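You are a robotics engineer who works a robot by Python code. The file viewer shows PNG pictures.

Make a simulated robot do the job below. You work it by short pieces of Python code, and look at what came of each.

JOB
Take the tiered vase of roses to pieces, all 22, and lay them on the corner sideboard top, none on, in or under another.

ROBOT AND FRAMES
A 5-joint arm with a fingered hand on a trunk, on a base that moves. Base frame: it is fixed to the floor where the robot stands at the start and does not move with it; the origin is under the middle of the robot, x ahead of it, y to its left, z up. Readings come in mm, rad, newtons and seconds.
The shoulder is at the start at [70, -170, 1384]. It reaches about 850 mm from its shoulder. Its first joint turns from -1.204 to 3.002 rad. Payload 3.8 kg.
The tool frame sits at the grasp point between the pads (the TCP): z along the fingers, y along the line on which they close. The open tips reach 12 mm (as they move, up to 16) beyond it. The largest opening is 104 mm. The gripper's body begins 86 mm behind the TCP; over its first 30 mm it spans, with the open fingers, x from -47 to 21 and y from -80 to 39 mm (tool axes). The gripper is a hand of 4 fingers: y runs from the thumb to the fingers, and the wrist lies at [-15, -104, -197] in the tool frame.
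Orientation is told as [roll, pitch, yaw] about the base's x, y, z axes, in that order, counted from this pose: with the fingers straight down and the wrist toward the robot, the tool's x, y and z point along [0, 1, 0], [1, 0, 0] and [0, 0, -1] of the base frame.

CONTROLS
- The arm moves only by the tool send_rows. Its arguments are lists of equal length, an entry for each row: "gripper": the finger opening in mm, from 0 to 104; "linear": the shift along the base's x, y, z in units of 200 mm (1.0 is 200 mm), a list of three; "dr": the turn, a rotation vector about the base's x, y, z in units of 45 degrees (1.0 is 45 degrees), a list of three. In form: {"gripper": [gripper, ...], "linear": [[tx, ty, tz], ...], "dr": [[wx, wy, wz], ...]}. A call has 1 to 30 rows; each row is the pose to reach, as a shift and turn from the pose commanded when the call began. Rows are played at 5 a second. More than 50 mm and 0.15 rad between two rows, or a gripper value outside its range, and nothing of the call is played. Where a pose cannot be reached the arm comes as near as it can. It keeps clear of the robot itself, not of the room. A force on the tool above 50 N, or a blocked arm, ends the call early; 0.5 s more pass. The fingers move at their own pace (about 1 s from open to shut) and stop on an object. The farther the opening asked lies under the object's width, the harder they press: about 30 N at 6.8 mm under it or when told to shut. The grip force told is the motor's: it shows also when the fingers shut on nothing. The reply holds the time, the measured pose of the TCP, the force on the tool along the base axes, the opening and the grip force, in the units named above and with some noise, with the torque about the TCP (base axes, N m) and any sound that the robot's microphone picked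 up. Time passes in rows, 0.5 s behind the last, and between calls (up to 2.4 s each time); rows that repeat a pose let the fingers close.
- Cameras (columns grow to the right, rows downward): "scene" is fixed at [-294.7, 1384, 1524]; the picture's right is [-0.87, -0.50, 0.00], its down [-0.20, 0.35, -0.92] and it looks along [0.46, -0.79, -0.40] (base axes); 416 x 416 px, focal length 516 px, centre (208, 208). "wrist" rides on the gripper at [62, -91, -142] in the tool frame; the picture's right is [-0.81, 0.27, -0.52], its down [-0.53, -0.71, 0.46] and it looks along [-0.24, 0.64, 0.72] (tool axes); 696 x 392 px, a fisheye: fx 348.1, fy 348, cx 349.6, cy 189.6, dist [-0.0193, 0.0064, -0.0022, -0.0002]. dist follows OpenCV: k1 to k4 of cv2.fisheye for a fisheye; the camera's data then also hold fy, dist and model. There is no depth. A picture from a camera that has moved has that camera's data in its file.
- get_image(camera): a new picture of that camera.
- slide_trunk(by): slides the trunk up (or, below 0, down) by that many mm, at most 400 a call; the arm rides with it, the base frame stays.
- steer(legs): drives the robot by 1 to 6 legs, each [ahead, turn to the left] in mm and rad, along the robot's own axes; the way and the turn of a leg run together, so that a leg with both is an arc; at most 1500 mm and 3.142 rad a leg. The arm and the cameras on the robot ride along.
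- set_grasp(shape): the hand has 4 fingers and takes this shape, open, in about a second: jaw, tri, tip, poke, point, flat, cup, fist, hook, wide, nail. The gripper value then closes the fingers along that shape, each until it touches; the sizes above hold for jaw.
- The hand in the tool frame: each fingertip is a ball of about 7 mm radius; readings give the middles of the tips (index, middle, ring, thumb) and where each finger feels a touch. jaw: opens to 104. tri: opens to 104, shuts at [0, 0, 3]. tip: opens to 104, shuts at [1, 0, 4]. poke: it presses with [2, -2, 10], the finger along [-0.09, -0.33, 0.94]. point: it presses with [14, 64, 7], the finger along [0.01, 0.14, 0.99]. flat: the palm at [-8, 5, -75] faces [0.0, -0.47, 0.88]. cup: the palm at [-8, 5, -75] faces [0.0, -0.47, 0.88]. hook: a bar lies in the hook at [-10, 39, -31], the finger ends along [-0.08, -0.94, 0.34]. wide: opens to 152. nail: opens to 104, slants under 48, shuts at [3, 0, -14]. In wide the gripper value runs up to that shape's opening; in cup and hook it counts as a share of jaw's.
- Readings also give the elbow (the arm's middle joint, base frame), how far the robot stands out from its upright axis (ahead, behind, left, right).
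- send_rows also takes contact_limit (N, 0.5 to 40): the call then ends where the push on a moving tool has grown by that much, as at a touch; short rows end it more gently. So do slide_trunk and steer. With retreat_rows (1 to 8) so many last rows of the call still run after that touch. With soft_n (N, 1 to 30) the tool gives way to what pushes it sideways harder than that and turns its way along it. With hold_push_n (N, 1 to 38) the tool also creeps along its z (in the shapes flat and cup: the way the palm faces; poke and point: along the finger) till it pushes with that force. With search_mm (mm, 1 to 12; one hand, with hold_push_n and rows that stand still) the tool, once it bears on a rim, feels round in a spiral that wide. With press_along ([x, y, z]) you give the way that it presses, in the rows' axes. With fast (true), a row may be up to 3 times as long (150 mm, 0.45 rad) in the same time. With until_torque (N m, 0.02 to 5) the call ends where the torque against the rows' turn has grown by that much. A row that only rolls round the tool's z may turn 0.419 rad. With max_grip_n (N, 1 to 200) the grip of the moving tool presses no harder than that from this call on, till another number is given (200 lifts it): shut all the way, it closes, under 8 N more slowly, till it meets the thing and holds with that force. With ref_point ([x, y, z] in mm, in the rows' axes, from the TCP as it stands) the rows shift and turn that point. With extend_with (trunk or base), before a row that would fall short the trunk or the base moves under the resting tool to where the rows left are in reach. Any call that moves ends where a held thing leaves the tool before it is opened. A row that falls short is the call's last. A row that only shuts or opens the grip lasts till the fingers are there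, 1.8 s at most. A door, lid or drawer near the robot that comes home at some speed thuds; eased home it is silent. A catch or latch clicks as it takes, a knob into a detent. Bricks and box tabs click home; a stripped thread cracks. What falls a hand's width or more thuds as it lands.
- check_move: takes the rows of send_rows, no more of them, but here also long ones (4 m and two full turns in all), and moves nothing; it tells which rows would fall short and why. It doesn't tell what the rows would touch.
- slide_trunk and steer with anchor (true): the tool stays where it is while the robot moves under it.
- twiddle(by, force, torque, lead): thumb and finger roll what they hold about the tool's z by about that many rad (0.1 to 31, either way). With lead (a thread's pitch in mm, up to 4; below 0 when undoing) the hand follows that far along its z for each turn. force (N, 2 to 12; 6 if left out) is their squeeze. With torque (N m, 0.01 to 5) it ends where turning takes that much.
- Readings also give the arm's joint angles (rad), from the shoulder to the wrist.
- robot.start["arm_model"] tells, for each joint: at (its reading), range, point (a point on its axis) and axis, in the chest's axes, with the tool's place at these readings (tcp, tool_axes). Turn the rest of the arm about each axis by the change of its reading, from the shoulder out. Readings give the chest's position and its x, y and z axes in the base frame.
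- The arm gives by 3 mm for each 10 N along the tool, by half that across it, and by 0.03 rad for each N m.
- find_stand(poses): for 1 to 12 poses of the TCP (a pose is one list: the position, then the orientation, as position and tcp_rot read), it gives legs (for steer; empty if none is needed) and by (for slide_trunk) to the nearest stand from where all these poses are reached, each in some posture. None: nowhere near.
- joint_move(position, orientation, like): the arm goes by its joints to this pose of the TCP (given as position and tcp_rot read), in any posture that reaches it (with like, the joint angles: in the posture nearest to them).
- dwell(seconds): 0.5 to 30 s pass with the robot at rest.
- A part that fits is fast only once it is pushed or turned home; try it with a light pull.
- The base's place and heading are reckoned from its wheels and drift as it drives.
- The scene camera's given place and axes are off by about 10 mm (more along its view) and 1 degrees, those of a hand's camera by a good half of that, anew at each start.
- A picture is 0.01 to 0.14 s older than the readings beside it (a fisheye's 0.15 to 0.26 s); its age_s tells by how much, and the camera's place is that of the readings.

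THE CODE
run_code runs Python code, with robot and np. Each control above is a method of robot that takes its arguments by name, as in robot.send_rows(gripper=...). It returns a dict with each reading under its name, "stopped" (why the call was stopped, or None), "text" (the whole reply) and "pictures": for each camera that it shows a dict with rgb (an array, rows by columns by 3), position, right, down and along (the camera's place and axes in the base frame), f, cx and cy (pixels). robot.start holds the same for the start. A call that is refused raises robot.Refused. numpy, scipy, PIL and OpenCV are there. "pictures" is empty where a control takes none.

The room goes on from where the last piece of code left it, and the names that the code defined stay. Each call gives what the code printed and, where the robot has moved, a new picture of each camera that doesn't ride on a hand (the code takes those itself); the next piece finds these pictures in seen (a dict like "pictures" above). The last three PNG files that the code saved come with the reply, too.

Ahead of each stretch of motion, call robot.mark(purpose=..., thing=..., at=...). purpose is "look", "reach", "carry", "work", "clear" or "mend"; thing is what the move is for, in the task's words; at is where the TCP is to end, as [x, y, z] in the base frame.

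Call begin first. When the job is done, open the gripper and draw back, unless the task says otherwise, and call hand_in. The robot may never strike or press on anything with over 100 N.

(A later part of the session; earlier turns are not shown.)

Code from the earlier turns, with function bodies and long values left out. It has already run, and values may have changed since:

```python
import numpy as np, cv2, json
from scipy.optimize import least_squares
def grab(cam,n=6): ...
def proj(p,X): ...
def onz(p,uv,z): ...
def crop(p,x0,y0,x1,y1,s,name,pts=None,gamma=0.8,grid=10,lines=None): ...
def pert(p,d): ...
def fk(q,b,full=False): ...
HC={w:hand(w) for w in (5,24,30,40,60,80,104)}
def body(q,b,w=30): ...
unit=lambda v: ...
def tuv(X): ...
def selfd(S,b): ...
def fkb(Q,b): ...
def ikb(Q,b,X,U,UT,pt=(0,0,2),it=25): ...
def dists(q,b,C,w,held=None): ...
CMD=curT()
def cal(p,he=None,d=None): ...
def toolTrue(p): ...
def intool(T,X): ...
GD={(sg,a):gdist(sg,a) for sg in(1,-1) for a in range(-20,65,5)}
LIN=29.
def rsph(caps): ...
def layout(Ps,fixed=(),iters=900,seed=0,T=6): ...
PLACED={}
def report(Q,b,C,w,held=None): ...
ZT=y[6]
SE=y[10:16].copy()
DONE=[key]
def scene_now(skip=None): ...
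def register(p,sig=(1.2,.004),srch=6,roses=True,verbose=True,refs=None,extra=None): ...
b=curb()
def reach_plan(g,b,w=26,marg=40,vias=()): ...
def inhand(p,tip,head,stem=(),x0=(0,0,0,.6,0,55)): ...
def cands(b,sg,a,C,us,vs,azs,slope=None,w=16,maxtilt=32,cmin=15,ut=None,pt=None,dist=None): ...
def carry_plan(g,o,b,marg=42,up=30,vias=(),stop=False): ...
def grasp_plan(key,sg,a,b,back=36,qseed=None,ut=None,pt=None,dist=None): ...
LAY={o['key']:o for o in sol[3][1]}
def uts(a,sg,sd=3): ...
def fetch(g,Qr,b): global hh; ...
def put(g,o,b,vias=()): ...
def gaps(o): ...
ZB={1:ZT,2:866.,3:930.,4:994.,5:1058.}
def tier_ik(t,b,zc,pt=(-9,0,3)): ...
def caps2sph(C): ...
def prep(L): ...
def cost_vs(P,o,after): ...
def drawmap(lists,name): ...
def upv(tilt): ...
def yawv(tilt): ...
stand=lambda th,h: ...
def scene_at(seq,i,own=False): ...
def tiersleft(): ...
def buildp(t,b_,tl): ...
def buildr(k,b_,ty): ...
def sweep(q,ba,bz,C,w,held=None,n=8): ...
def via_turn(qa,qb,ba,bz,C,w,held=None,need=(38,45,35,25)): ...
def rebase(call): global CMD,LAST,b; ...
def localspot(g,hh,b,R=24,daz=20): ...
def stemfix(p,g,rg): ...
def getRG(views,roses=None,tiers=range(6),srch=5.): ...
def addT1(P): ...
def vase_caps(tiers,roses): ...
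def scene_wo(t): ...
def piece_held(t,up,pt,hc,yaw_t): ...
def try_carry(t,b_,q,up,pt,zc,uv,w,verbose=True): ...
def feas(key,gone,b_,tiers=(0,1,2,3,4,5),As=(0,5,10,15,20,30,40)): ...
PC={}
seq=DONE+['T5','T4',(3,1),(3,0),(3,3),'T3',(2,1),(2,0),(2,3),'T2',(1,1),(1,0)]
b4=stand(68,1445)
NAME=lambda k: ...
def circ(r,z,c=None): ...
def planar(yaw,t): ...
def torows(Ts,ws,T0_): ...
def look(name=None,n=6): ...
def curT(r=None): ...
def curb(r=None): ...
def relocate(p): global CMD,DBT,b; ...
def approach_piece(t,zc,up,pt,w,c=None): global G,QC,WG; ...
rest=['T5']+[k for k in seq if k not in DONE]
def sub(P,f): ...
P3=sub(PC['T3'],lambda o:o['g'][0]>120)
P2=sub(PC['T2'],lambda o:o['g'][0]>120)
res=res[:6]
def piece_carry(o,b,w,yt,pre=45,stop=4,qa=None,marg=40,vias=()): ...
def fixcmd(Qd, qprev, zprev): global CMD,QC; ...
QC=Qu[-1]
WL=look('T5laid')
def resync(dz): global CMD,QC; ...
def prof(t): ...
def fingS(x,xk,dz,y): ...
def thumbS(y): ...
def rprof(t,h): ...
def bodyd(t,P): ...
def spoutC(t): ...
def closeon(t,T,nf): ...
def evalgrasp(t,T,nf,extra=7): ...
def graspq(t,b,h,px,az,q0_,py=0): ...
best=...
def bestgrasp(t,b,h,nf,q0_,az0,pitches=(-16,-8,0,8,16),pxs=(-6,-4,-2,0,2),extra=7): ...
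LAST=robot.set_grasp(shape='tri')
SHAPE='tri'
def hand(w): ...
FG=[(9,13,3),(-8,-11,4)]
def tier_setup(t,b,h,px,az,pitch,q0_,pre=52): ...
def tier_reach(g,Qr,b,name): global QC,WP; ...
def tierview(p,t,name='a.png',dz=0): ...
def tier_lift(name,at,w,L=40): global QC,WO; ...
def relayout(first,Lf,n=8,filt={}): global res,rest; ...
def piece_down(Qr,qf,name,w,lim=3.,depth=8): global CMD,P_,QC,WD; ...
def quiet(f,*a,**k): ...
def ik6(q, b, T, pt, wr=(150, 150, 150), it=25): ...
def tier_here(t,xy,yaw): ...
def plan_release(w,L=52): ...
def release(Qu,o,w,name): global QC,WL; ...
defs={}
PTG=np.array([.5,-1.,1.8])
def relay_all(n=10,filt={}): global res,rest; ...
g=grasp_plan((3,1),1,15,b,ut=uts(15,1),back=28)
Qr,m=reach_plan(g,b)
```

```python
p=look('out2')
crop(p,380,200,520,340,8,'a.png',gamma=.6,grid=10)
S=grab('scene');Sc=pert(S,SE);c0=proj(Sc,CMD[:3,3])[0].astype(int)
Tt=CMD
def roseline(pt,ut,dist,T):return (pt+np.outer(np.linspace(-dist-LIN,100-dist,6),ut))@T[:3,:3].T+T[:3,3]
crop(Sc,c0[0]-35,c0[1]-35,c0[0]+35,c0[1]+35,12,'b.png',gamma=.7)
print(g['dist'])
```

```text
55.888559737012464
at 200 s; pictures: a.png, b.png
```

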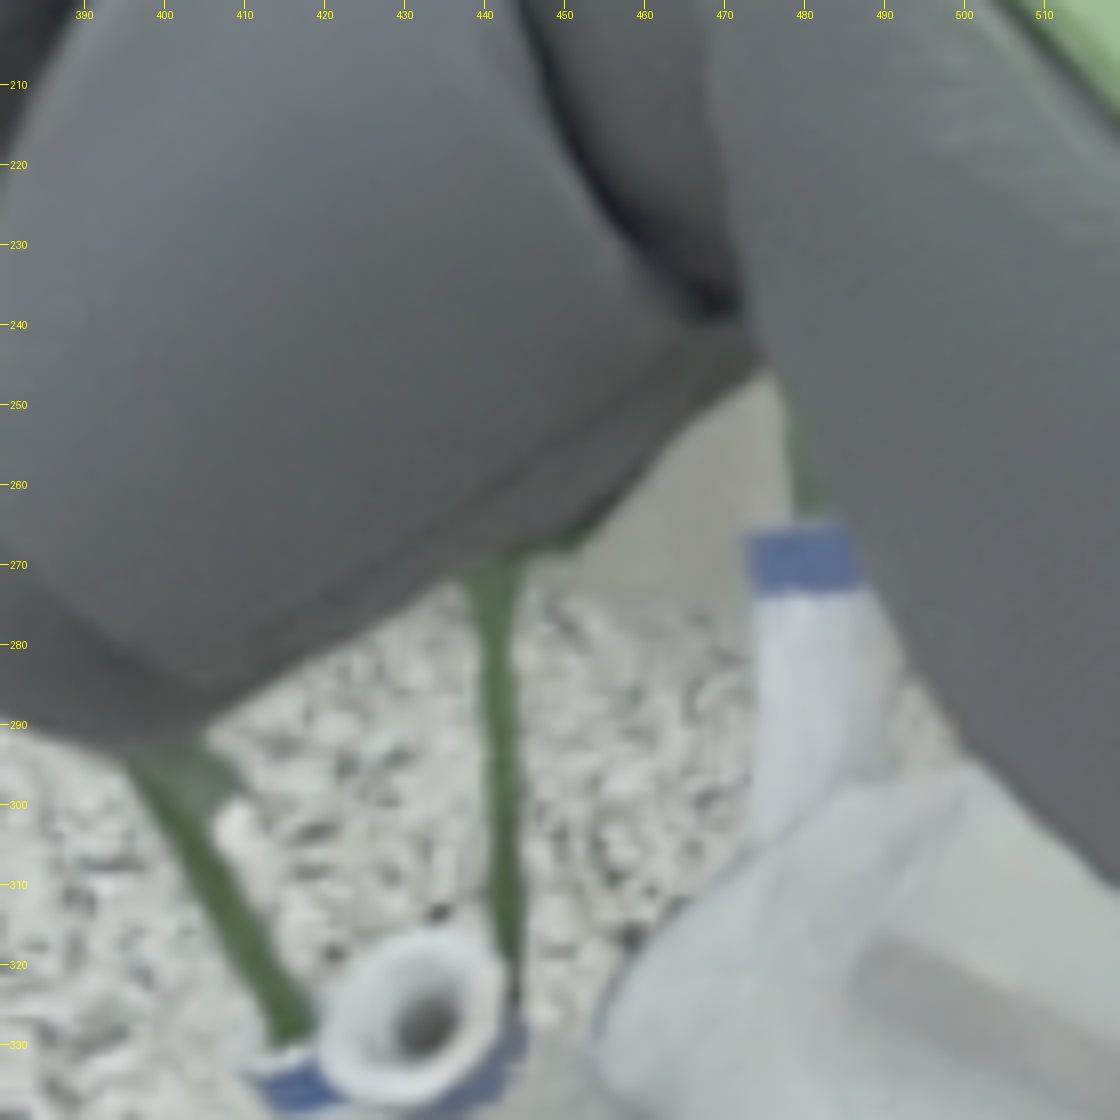

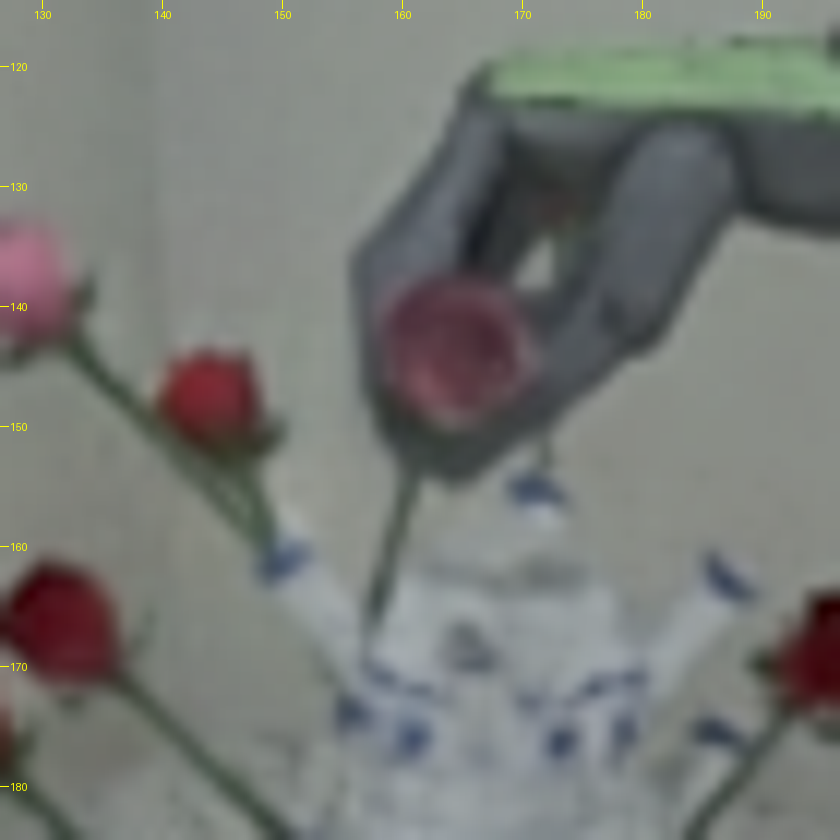

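```python
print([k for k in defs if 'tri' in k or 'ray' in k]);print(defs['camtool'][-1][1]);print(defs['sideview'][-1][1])
p['d']=WG['d'].copy();register(p);Tt=toolTrue(p);pc=cal(p)
def tri2(obs,X0):
    f=least_squares(lambda X:np.concatenate([(proj(c,X)[0]-uv)/sd for c,uv,sd in obs]),X0);return f.x,f.fun.round(1)
tp,r1=tri2([(pc,(407,299),1.),(Sc,(157.4,168),.7)],Tt[:3,3]);hd,r2=tri2([(pc,(283,208),2.),(Sc,(164.3,143.8),.7)],Tt[:3,3])
print(intool(Tt,tp),r1,intool(Tt,hd),r2,np.linalg.norm(tp-hd))
x_,ut_=inhand(p,np.array([407,299.]),np.array([283,208.]),stem=[(320,237),(331,243.5)],x0=(0,0,5,.3,0,56))
crop(Sc,c0[0]-35,c0[1]-35,c0[0]+35,c0[1]+35,12,'b.png',gamma=.7,lines=[roseline(x_[:3],ut_,x_[5],Tt)])
```

```text
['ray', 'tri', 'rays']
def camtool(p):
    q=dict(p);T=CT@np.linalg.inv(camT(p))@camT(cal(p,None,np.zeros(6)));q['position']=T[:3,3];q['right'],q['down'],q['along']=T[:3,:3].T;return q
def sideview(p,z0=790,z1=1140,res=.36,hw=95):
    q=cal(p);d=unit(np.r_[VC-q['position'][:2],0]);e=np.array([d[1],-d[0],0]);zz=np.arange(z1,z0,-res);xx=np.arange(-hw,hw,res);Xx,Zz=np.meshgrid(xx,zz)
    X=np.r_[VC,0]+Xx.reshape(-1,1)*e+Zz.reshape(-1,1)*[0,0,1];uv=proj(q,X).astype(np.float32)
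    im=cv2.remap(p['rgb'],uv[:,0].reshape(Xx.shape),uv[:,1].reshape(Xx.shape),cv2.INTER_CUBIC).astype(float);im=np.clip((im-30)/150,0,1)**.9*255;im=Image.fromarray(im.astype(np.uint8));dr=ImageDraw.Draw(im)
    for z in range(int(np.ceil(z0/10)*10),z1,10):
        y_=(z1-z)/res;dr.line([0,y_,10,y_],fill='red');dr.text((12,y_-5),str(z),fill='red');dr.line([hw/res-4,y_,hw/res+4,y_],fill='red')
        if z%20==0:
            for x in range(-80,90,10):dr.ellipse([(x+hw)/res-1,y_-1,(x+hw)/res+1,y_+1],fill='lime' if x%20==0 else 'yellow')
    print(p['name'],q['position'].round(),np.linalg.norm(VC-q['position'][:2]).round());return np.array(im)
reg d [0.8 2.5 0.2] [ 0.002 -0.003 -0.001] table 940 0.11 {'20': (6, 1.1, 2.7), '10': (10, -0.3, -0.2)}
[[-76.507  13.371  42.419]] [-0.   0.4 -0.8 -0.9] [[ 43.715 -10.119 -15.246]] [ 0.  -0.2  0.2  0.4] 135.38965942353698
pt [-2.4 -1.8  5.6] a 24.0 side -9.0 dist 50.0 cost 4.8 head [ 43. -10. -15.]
at 200 s; pictures: b.png
```

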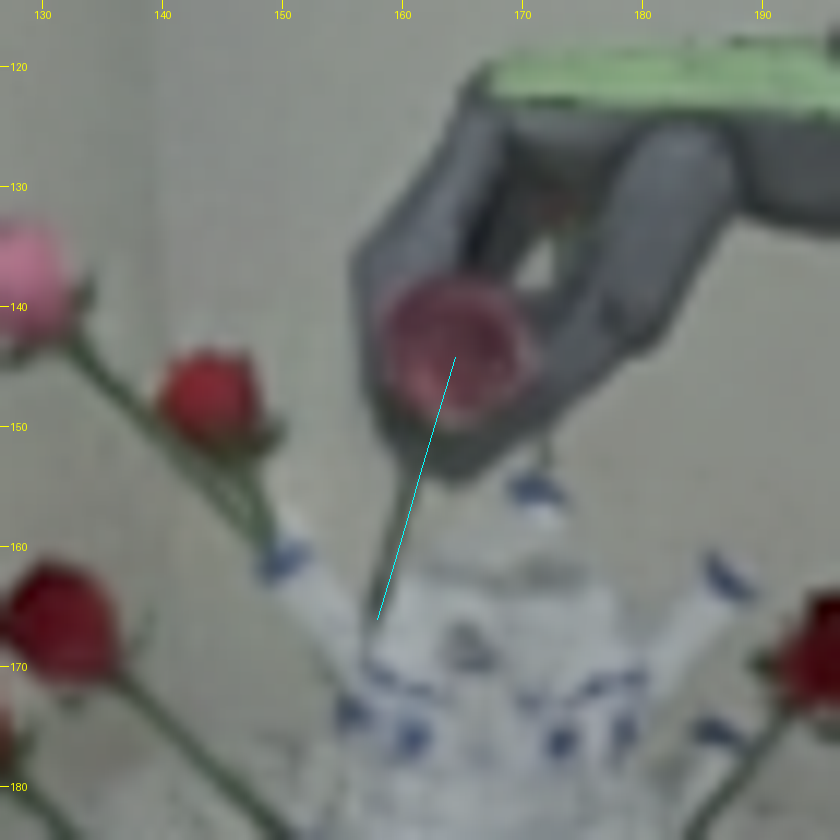

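```python
ut_=unit(intool(Tt,hd)[0]-intool(Tt,tp)[0]);hh=(0,25,-10,np.array([.5,-2.3,5.0]),ut_);g['dist']=57.
o=localspot(g,hh,b)
Qr,m=carry_plan(g,o,b);print(np.c_[tuv(fkb(Qr,b)[1]),fkb(Qr,b)[1][:,2]-ZT].round().astype(int).tolist())
drawmap([('now',list(PLACED.values())+[o]+[LAY[k] for k in seq if k not in DONE])],'m.png')
```

```text
spot [101. 778. 185.] c 17 drop 6 tilt -1 [83, 132] 39.1 [ 0.61  -0.298  0.349 -0.325 -0.88 ]
n 18 obj [35, 42, 41, 45, 52, 62, 70, 66, 51, 42, 43, 45, 40, 42, 51, 62, 75, 85] min obj/table/wall/self [ 35.  34. 107. -11.]
[[237, 481, 263], [240, 518, 250], [246, 552, 236], [248, 580, 223], [246, 603, 212], [238, 624, 203], [226, 645, 195], [211, 666, 187], [194, 686, 179], [176, 706, 171], [159, 724, 163], [145, 739, 151], [134, 751, 138], [126, 761, 123], [120, 768, 107], [115, 775, 90], [108, 779, 72], [100, 780, 54], [100, 780, 37], [100, 780, 28], [100, 780, 24]]
at 200 s; pictures: m.png
```

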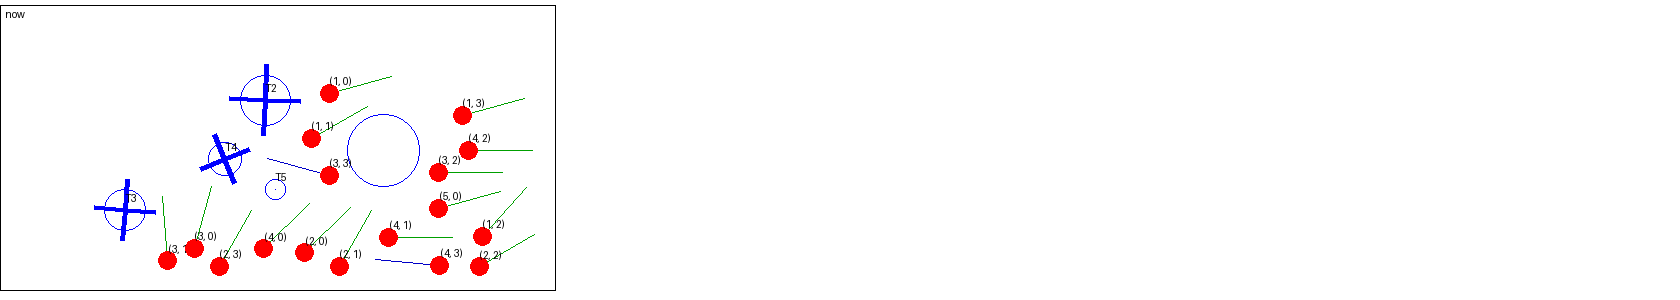

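```python
def allspots(g,hh,b,us=range(45,470,15),vs=range(340,900,15),azs=range(-180,180,10),cmin=19):
    L=cands(b,g['sg'],int(np.clip(5*round(hh[1]/5),-20,60)),scene_now(),us,vs,azs,ut=hh[4],pt=hh[3],dist=g['dist'],maxtilt=32,cmin=cmin)
    L=[x for x in L if abs(x['q'][4])<1.9]
    for x in L:x['pen']=1.5*abs(x['q'][4])+.15*max(55-tuv(x['caps'][0,3:6])[0,0],0)+40*max(.6-x['q'][2],0);x['key']=g['key']
    print(len(L));return L
Lr=allspots(g,hh,b);relayout((3,1),Lr,10,{'T3':P3,'T2':P2})
```

```text
107
[(np.float64(38.1), [105.0, 400.0, 150.0], 29, [-0.27, 0.17, 1.63, -0.75, -0.29]), (np.float64(49.9), [120.0, 430.0, 150.0], 37, [-0.23, 0.14, 1.57, -0.64, -0.27]), (np.float64(50.0), [105.0, 400.0, 150.0], 29, [-0.27, 0.17, 1.63, -0.75, -0.29]), (np.float64(62.6), [105.0, 400.0, 150.0], 29, [-0.27, 0.17, 1.63, -0.75, -0.29]), (np.float64(65.3), [90.0, 400.0, 150.0], 31, [-0.35, 0.16, 1.66, -0.62, -0.25]), (np.float64(67.9), [75.0, 760.0, -140.0], 19, [0.63, -0.33, 0.37, -0.67, -1.54])]
at 200 s; pictures: m.png
```

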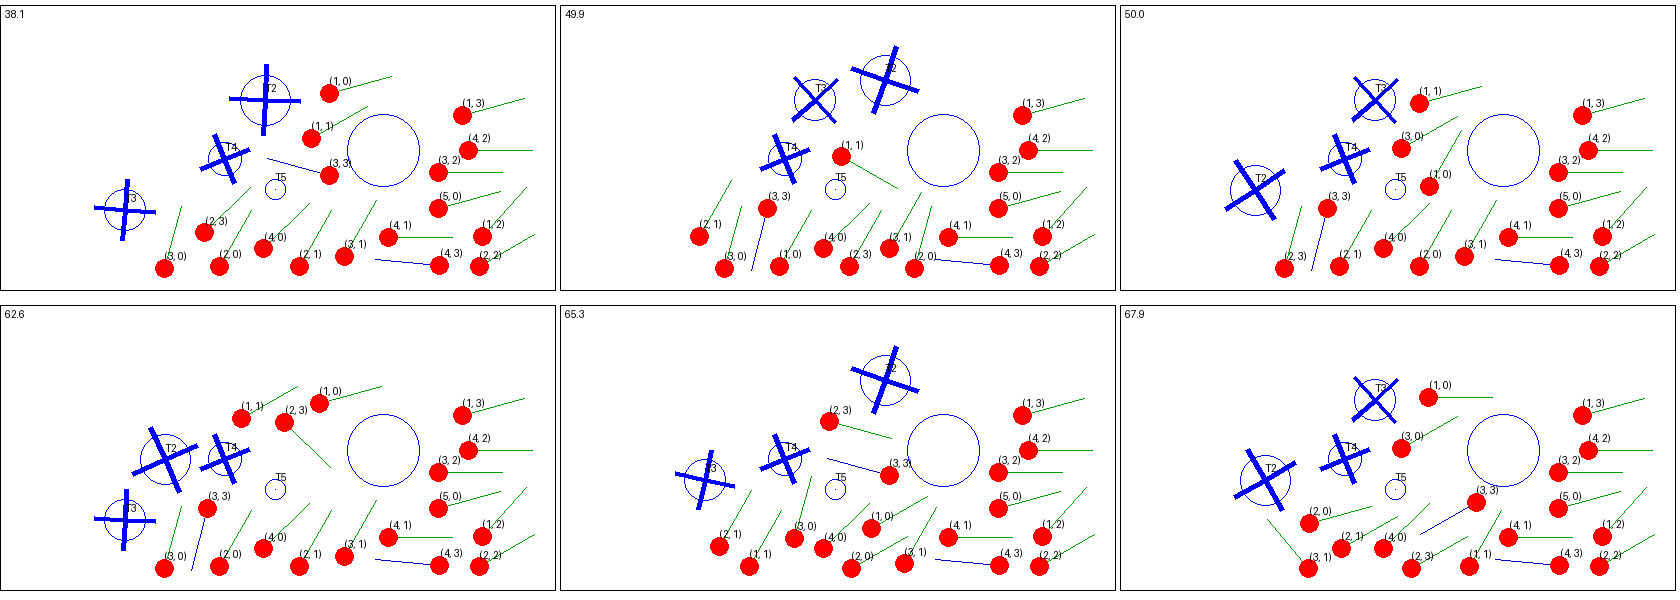

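```python
for o in res[0][1]:LAY[o['key']]=o
o=localspot(g,hh,b,R=8,daz=5)
if min(gaps(o))>=16:print(put(g,o,b))
```

```text
spot [ 97. 408. 150.] c 38 drop 6 tilt 0 [37, 39] 0.7 [-0.32   0.155  1.637 -0.619 -0.253]
n 12 obj [30, 45, 43, 42, 42, 40, 39, 41, 43, 45, 42, 30] min obj/table/wall/self [30. 34. 90. 38.]
pos [435.8, 76.1, 824.7] err [-0.9 -0.2 -0.8] [0.002 0.003 0.002] F [-0.3, -0.6, -0.8] w 0.0 4.0 chest 1443.1 t 203.0
['touch: [[7.2, 0.0, 4.6], [-5.1, 0.3, 6.1], -, [2.8, -4.1, 5.6]]', "joints allow a turn about the tool's z of: [0.0, 0.0]"]
pos [436.5, 75.2, 861.3] err [-0.2 -1.3 -0.1] [0.    0.001 0.001] F [0.4, -0.1, 0.3] w 24.7 0.0 chest 1443.1 t 205.0
["joints allow a turn about the tool's z of: [0.0, 0.0]"]
True
at 205 s; pictures: scene, l.png
```

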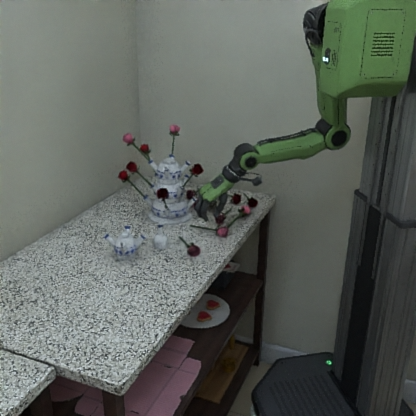

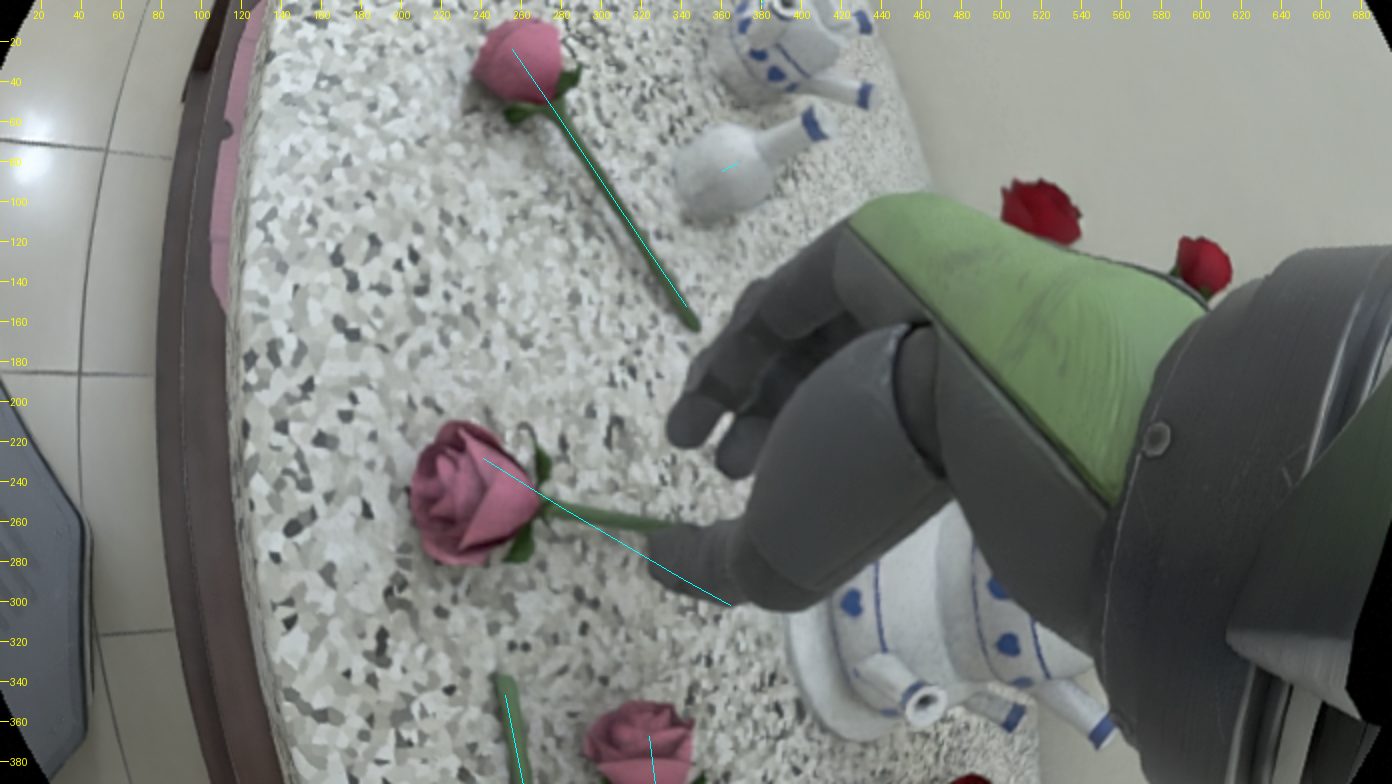

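```python
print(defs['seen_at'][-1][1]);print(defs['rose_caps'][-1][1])
WL['d']=np.zeros(6);register(WL);pc=cal(WL)
hd=onz(pc,np.array([[238,246.]]),ZT+17)[0];s1=onz(pc,np.array([[325,261.5]]),ZT+5)[0];print(tuv(hd),tuv(s1),np.linalg.norm(hd-s1))
S=grab('scene');Sc=pert(S,SE);tp=hd+unit(s1-hd)*130
crop(Sc,175,195,255,250,12,'b.png',gamma=.7,pts={'t':tp,'h':hd})
FGj=[(6,13,3),(-11,-11,4),(-28,-35,0)];FGt=[(9,13,3),(-8,-11,4)]
print(tier_ik(3,b,ZB[3]+44),tier_ik(2,b4,ZB[2]+44))
q3=tier_ik(3,b,ZB[3]+44)[0][2];q2=tier_ik(2,b4,ZB[2]+44)[0][2]
def bestg(t,b,h,nf,q0_,az0,pitches,pxs,extra=7):
    global FG
    FG=FGj if nf==3 else FGt
    bestgrasp(t,b,h,nf,q0_,az0,pitches,pxs,extra)
for h_ in(36,44):
    print('T3 jaw',end=' ');bestg(3,b,h_,3,q3,-19,(0,),(-14,-11,-8,-5))
    print('T3 tri',end=' ');bestg(3,b,h_,2,q3,-19,(0,),(-3,0,3))
    print('T2 jaw',end=' ');bestg(2,b4,h_,3,q2,24,(0,),(-14,-11,-8,-5))
    print('T2 tri',end=' ');bestg(2,b4,h_,2,q2,24,(0,),(-3,0,3))
```

```text
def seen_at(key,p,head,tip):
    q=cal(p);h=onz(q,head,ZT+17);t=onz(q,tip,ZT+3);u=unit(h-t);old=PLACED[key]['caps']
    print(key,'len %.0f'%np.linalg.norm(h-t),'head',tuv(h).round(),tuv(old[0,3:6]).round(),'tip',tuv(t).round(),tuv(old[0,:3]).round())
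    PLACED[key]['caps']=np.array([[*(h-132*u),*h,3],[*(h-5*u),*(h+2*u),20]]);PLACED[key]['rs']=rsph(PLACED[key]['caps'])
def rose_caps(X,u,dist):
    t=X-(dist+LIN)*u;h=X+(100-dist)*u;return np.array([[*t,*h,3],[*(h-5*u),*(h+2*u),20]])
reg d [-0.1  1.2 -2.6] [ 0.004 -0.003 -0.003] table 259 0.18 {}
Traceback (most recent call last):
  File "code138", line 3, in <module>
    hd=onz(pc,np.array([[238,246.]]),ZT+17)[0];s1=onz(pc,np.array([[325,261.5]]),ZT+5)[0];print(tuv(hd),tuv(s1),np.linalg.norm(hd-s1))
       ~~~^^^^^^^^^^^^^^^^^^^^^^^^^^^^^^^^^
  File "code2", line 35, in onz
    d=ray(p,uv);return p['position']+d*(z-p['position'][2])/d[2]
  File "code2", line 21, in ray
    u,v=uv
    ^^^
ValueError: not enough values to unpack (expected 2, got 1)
at 205 s; pictures: none, as the robot has not moved
```

```python
hd=onz(pc,(238,246.),ZT+17);s1=onz(pc,(325,261.5),ZT+5);print(tuv(hd),tuv(s1),np.linalg.norm(hd-s1))
S=grab('scene');Sc=pert(S,SE);tp=hd+unit(s1-hd)*130
crop(Sc,175,195,255,250,12,'b.png',gamma=.7,pts={'t':tp,'h':hd})
FGj=[(6,13,3),(-11,-11,4),(-28,-35,0)];FGt=[(9,13,3),(-8,-11,4)]
print(tier_ik(3,b,ZB[3]+44),tier_ik(2,b4,ZB[2]+44))
q3=tier_ik(3,b,ZB[3]+44)[0][2];q2=tier_ik(2,b4,ZB[2]+44)[0][2]
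def bestg(t,b,h,nf,q0_,az0,pitches,pxs,extra=7):
    global FG
    FG=FGj if nf==3 else FGt;bs=[]
    for pi_ in pitches:
        bs=[]
        for px in pxs:
            for az in az0+np.arange(-12,13,2):
                q,e=graspq(t,b,h,px,(az,pi_),q0_)
                if e>.3:continue
                T=fk(q,b);r=evalgrasp(t,T,nf,extra);bs.append((min(r['dc'].min(),r['do']),px,az,np.degrees(np.arcsin(T[2,0])).round(),r['y'],np.array(r['h']),r['dc'],r['do'],round(r['w'])))
        if bs:print(h,pi_,*max(bs,key=lambda x:x[0]))
for h_ in(36,44):
    print('T3 jaw',end=' ');bestg(3,b,h_,3,q3,-19,(0,),(-14,-11,-8,-5))
    print('T3 tri',end=' ');bestg(3,b,h_,2,q3,-19,(0,),(-3,0,3))
    print('T2 jaw',end=' ');bestg(2,b4,h_,3,q2,24,(0,),(-14,-11,-8,-5))
    print('T2 tri',end=' ');bestg(2,b4,h_,2,q2,24,(0,),(-3,0,3))
```

```text
[[ 54.491 420.769]] [[130.45  405.022]] 78.4966586333894
[(-19, 12, array([ 0.022,  0.519,  1.724, -1.301,  1.251]), 134)] [(-64, 28, array([-0.413,  0.785,  1.594, -1.422,  2.703]), 181), (-64, -31, array([ 0.545,  0.678,  0.34 , -1.627,  1.529]), 165), (26, -24, array([-0.529,  0.894,  1.63 , -1.018,  1.096]), 198), (26, 7, array([-0.838,  1.148,  1.503, -0.295,  1.794]), 228)]
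T3 jaw 36 0 2.2 -5 -11 4.0 [44.9 46.5 40.  45.9] [36. 32. 36. 36.] [ 2.5 17.2  2.2 16.4] 6.7 93
T3 tri 36 0 10.3 3 -17 8.0 [45.9 46.  46.3] [36. 32. 34.] [11.2 10.3 12.6] 13.6 93
T2 jaw 36 0 6.0 -14 26 12.0 [50.8 55.6 53.7 52.8] [38. 34. 34. 38.] [ 6.8 22.2  6.  12.3] 7.7 111
T2 tri 36 0 16.4 0 26 11.0 [54.4 55.7 55.2] [36. 32. 36.] [17.2 16.4 22.4] 18.1 111
T3 jaw 44 0 1.3 -8 -15 7.0 [41.6 44.6 39.3 43.1] [44. 40. 42. 44.] [ 2.  17.4  1.3 13.7] 7.5 89
T3 tri 44 0 9.9 0 -19 10.0 [43.  44.3 44. ] [44. 40. 44.] [ 9.9 10.9 18. ] 14.3 89
T2 jaw 44 0 8.9 -8 30 7.0 [51.  53.6 49.2 52.2] [44. 40. 42. 44.] [ 8.9 24.2  9.  21.2] 12.8 107
T2 tri 44 0 17.1 0 26 6.0 [52.3 53.3 53. ] [44. 40. 44.] [17.1 17.5 24.8] 21.0 107
at 205 s; pictures: b.png
```

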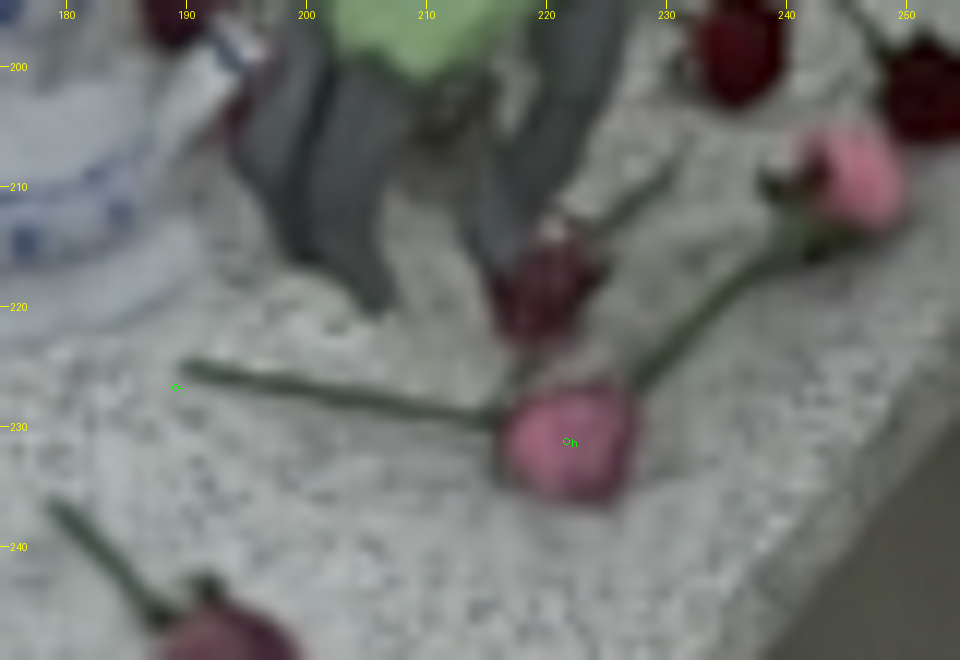

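```python
def set_rose(key,h,t):
    u=unit(h-t);PLACED[key]['caps']=np.array([[*(h-134*u),*h,3],[*(h-5*u),*(h+2*u),20]]);PLACED[key]['rs']=rsph(PLACED[key]['caps']);print(key,'head',tuv(h).round(),'tip',tuv(t).round(),np.linalg.norm(h-t).round())
set_rose((3,1),hd,onz(Sc,(189.5,225),ZT+3))
def shape_model(s_):
    global SHAPE,PTG,FG
    SHAPE=s_;HC.clear();FG=FGj if s_=='jaw' else FGt
    if s_=='jaw':PTG=np.array([-2.5,-1.3,1.3])
shape_model('jaw')
for a_,d_ in zip(range(-20,16,5),(44,43,43,42,41,40,40,39)):GD[-1,a_]=float(d_)
print(dists(QC,b,scene_now(),104)[1].round())
for key in[(3,0),(3,3)]:
    print(key,[(x[:4],x[4].round(2).tolist()) for x in best(key,b,As=(-5,0,5,10,15,20),C=scene_now(key))[:8]])
relay_all(12,{'T3':P3,'T2':P2})
```

```text
(3, 1) head [[ 54. 421.]] tip [[180. 393.]] 129.0
[ 26.  45. 142.  61.]
(3, 0) [((28, 1, 0, 1), [0.14, 0.55, 1.59, -1.07, 2.09]), ((27, 1, 5, 1), [0.19, 0.54, 1.58, -1.18, 2.01]), ((26, 1, -5, 2), [0.09, 0.57, 1.59, -0.95, 2.17]), ((28, 1, 10, 1), [0.24, 0.52, 1.56, -1.27, 1.93]), ((28, 1, 15, 0), [0.29, 0.51, 1.52, -1.36, 1.85]), ((14, -1, -5, 1), [0.17, 0.43, 1.59, -0.96, -1.18]), ((12, -1, 0, 1), [0.22, 0.41, 1.57, -1.06, -1.15]), ((28, 1, 20, 0), [0.35, 0.49, 1.48, -1.43, 1.77])]
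(3, 3) [((26, -1, 0, 3), [0.13, 0.61, 0.39, 1.58, -0.26]), ((19, 1, 5, 2), [0.15, 0.62, 0.34, 1.28, 2.86]), ((17, -1, 5, 3), [0.04, 0.64, 0.55, 1.46, -0.2]), ((25, -1, 20, 11), [0.33, 0.58, 1.45, -1.66, 0.22]), ((10, 1, 10, 2), [0.05, 0.66, 0.52, 1.15, 2.84]), ((10, -1, 10, 4), [-0.04, 0.69, 0.69, 1.34, -0.12]), ((5, -1, 15, 4), [-0.11, 0.73, 0.81, 1.22, -0.05]), ((3, 1, 15, 3), [-0.04, 0.7, 0.68, 1.02, 2.82])]
at 205 s; pictures: m.png
```

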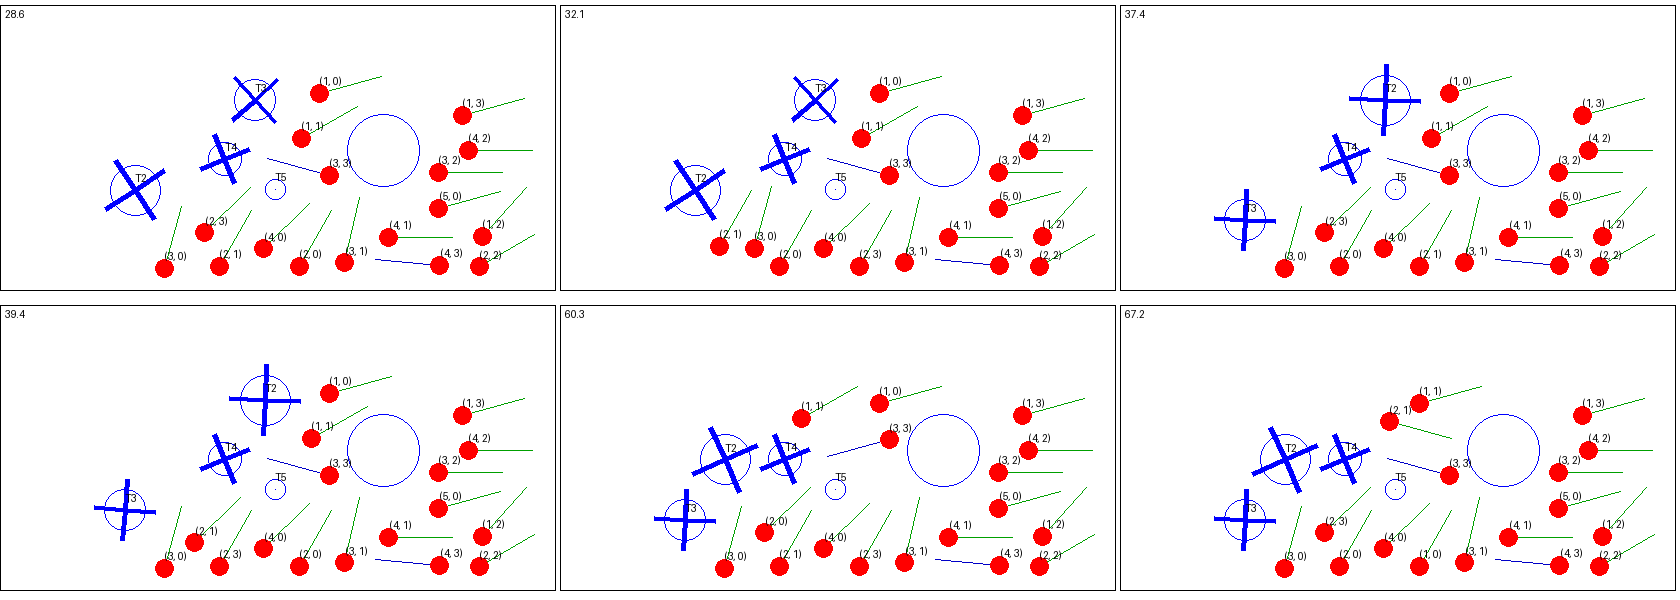

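```python
for o in res[0][1]:LAY[o['key']]=o
g=grasp_plan((3,0),1,5,b,ut=uts(5,1),back=34);Qr,m=reach_plan(g,b);report(Qr[:4],b,scene_now(),90);report(Qr[:6],b,scene_now(),60)
print(np.c_[tuv(fkb(Qr,b)[1]),fkb(Qr,b)[1][:,2]-ZT].round().astype(int).tolist())
```

```text
(3, 0) grasp (27, 1, 5, 1) e 0.00 0.01 [ 0.149  0.552  1.597 -1.099  1.998] clear [ 28. 208. 132. 140.] pre [ 0.056  0.617  1.739 -1.181  2.076] 22 0.25 z [ 0.42  0.6  -0.69]
n 21 obj [29, 39, 40, 40, 42, 40, 39, 39, 40, 41, 43, 40, 43, 50, 49, 47, 42, 32, 27, 24, 23] min obj/table/wall/self [23. 53. 93. 44.]
n 4 obj [29, 39, 40, 28] min obj/table/wall/self [ 28.  52. 147.  44.]
n 6 obj [29, 39, 40, 38, 31, 30] min obj/table/wall/self [ 29.  53. 147.  44.]
[[96, 419, 66], [97, 444, 92], [108, 464, 121], [120, 473, 140], [130, 480, 156], [142, 484, 171], [153, 486, 186], [166, 485, 201], [180, 480, 215], [197, 470, 229], [214, 455, 242], [231, 439, 252], [247, 423, 258], [263, 408, 263], [279, 395, 265], [296, 382, 265], [314, 371, 264], [333, 362, 260], [346, 357, 256], [353, 355, 254], [354, 354, 254]]
at 205 s; pictures: none, as the robot has not moved
```

```python
robot.mark(purpose='reach',thing=NAME(g['key']),at=g['X'].round().tolist())
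LAST=robot.set_grasp(shape='jaw');WCUR=104;print(LAST['stopped'],LAST['fingertips'],LAST.get('touch'))
ok=fetch(g,Qr,b);print(ok,LAST['fingertips'])
```

```text
None [[6.4, 57.5, 2.5], [-11.6, 57.1, 4.6], [-27.9, 52.2, 2.1], [0.4, -58.6, 2.0]] None
pos [696.1, 53.5, 1055.6] err [-1.8 -0.1  0.3] [ 0.002 -0.001  0.002] F [-1.0, 0.2, 0.0] w 27.1 0.2 chest 1443.1 t 210.6
["joints allow a turn about the tool's z of: [0.0, 0.0]"]
reg d [-0.   4.4  0.9] [-0.001 -0.001 -0.001] table 69 0.25 {'30': (6, -0.9, 2.0), '20': (4, 1.2, 1.2), '10': (14, -0.1, -0.9)}
true-cmd (array([-0.4,  4.3,  1.6]), array([-0.002, -0.004,  0.002]))
n 5 obj [25, 29, 28, 26, 26] min obj/table/wall/self [ 25. 207. 109. 142.]
pos [717.3, 71.6, 1038.5] err [-1.5 -0.4 -0.7] [ 0.004  0.002 -0.006] F [0.0, 0.2, 0.8] w 21.9 0.1 chest 1443.1 t 212.0
["joints allow a turn about the tool's z of: [0.0, 0.0]"]
reg d [ 0.3  4.4 -0.7] [-0.    -0.004  0.002] table 60 0.21 {'30': (6, 2.3, 1.2), '10': (9, -0.6, -2.1)}
true-cmd (array([-0.6,  4.3,  0.8]), array([ 0.002, -0.002, -0.004])) grasp point off (tool) [ 0.7  0.  -0.7] touch None
pos [717.5, 71.2, 1038.2] err [-1.1 -0.6 -1.4] [ 0.002  0.    -0.   ] F [-0.1, -0.4, 0.4] w 1.1 7.9 chest 1443.1 t 213.4
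['touch: [[6.1, 1.8, 2.9], [-10.4, 1.1, 3.2], [-27.3, -1.3, 2.3], [0.2, -4.9, 3.6]]', "joints allow a turn about the tool's z of: [0.0, 0.0]"]
pos [741.8, 83.0, 1069.5] err [-1.8 -1.2 -1.5] [ 0.005 -0.    -0.004] F [0.1, 0.6, 1.1] w 1.1 8.0 chest 1443.1 t 215.5
['touch: [[6.0, 3.2, 1.0], [-10.3, 1.8, 3.8], [-25.0, -2.0, 5.0], [-1.3, -2.8, 1.3]]', "joints allow a turn about the tool's z of: [0.0, 0.0]"]
in hand: score 7.58 a 15 side 6 [-2.5 -1.3 -1.7]
True [[6.3, 7.7, 3.9], [-10.5, 6.9, 3.0], [-27.0, 0.7, 0.3], [-0.1, -7.9, 2.9]]
at 216 s; pictures: scene, a.png, c.png, b.png
```

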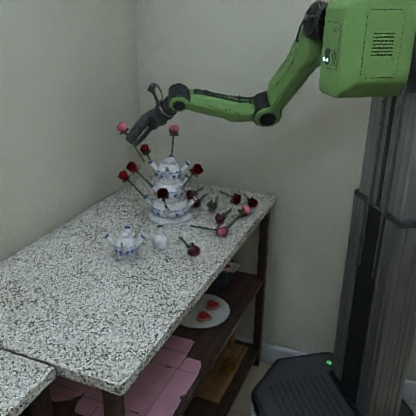

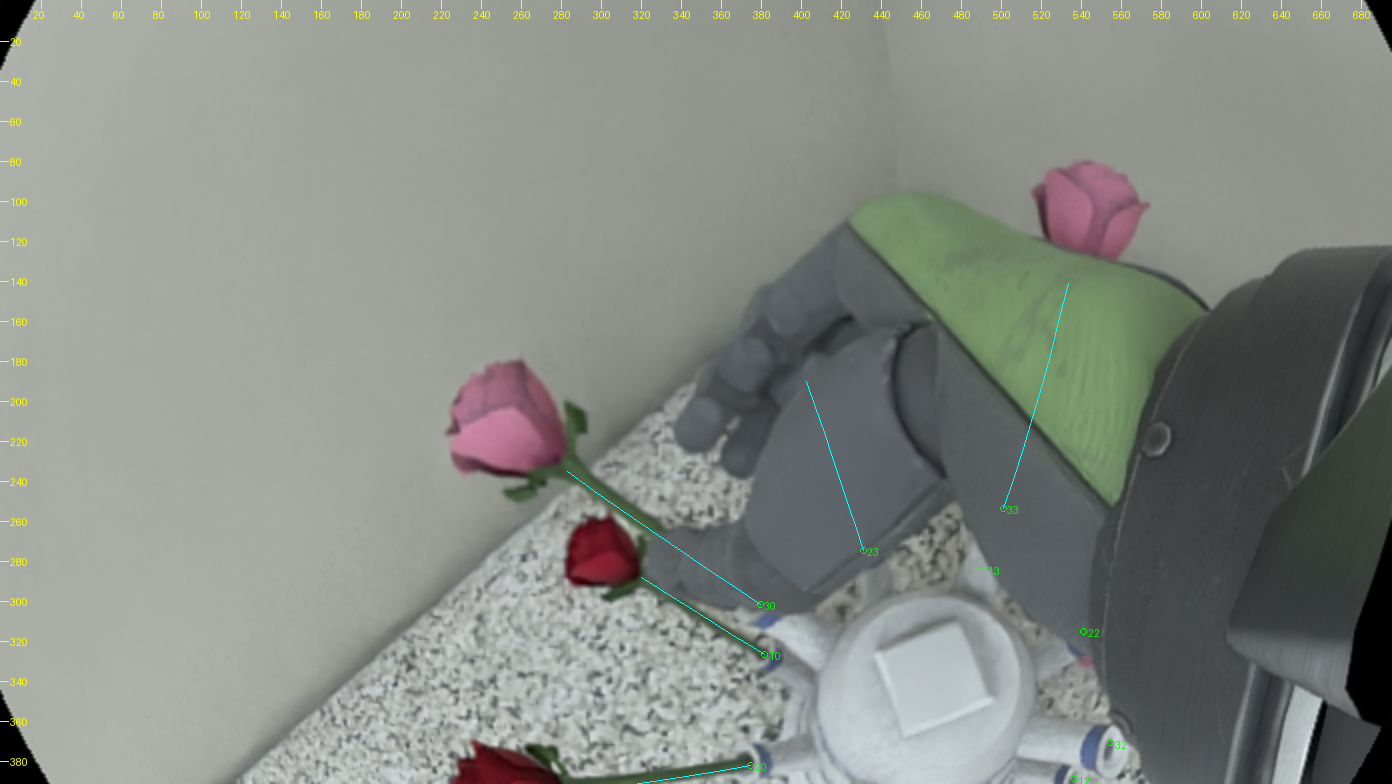

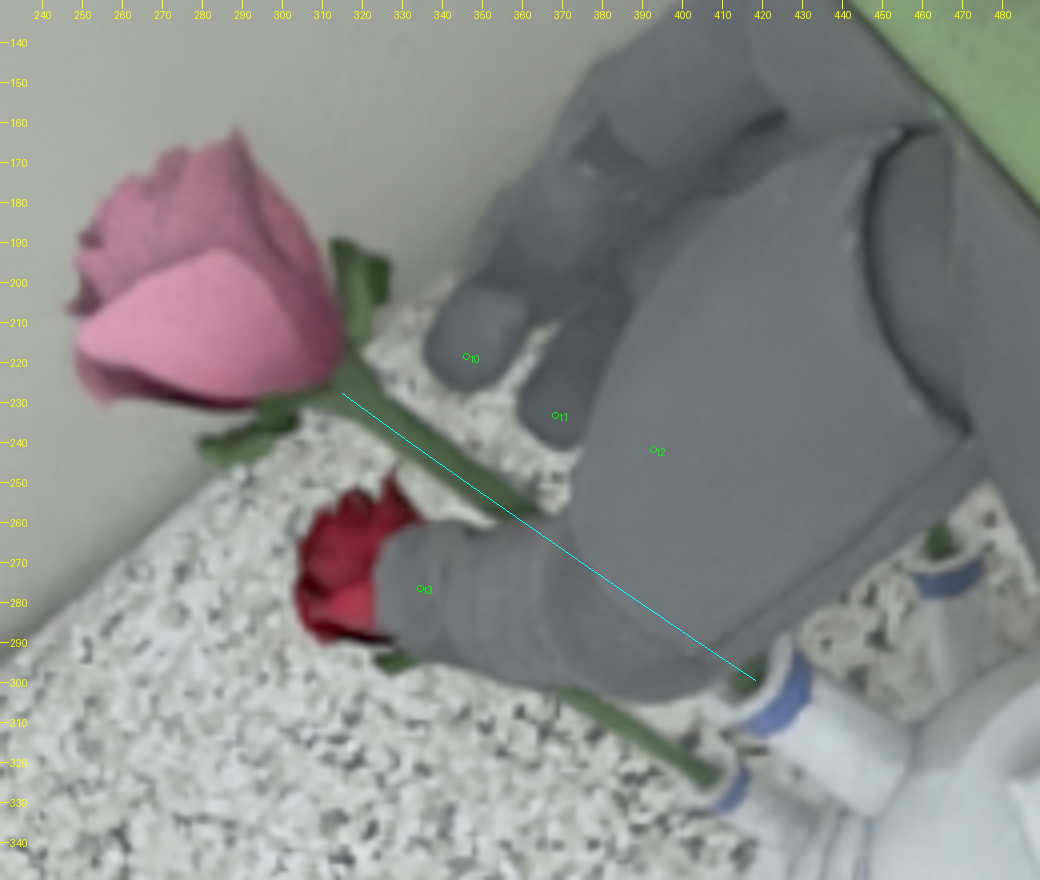

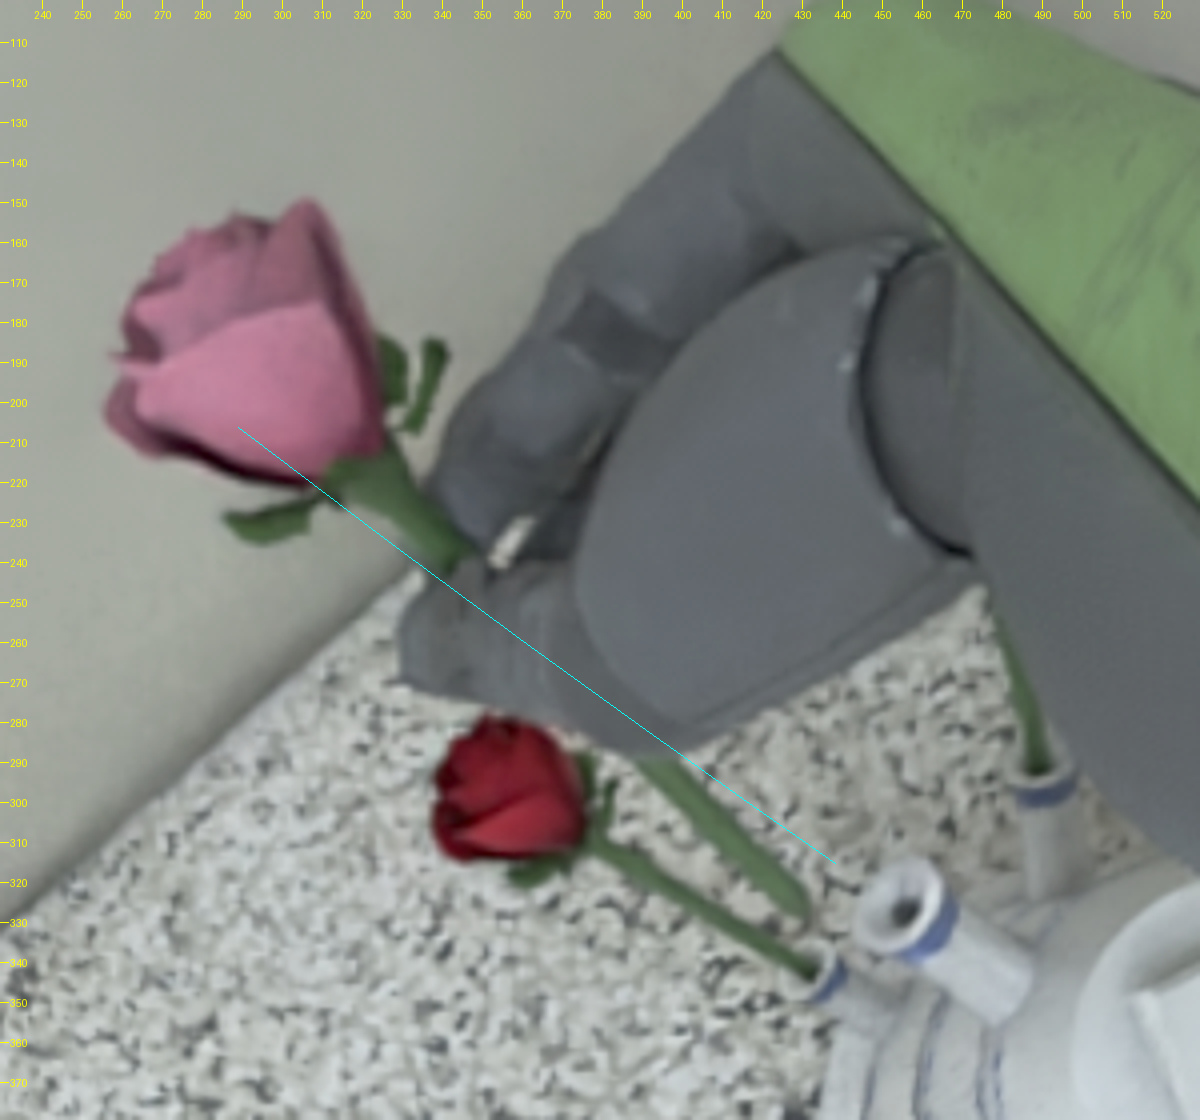

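```python
def allspots(g,hh,b,us=range(45,470,15),vs=range(340,960,15),azs=range(-180,180,10),cmin=18):
    L=cands(b,g['sg'],int(np.clip(5*round(hh[1]/5),-20,60)),scene_now(),us,vs,azs,ut=hh[4],pt=hh[3],dist=g['dist'],maxtilt=32,cmin=cmin)
    L=[x for x in L if abs(x['q'][4])<1.9]
    Qu,e=ikb(np.array([x['q'] for x in L]),b,np.array([x['X'] for x in L])+[0,0,36],np.array([x['u'] for x in L]),hh[4],hh[3],it=10)
    L=[x for x,q,e_ in zip(L,Qu,e) if e_<.3 and selfd(body(q,b,16)[1],b)+15>14]
    for x in L:x['pen']=1.5*abs(x['q'][4])+.15*max(55-tuv(x['caps'][0,3:6])[0,0],0)+40*max(.5-x['q'][2],0);x['key']=g['key']
    print(len(L));return L
Lr=allspots(g,hh,b);relayout(g['key'],Lr,12,{'T3':P3,'T2':P2})
```

```text
13
[(np.float64(55.5), [120.0, 475.0, 130.0], 21, [-0.24, 0.07, 1.43, -0.24, -0.15]), (np.float64(93.5), [120.0, 475.0, 130.0], 21, [-0.24, 0.07, 1.43, -0.24, -0.15]), (np.float64(96.8), [120.0, 475.0, 130.0], 21, [-0.24, 0.07, 1.43, -0.24, -0.15]), (np.float64(108.8), [120.0, 475.0, 130.0], 21, [-0.24, 0.07, 1.43, -0.24, -0.15]), (np.float64(109.1), [120.0, 475.0, 130.0], 21, [-0.24, 0.07, 1.43, -0.24, -0.15]), (np.float64(110.5), [120.0, 475.0, 130.0], 21, [-0.24, 0.07, 1.43, -0.24, -0.15])]
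at 216 s; pictures: m.png
```

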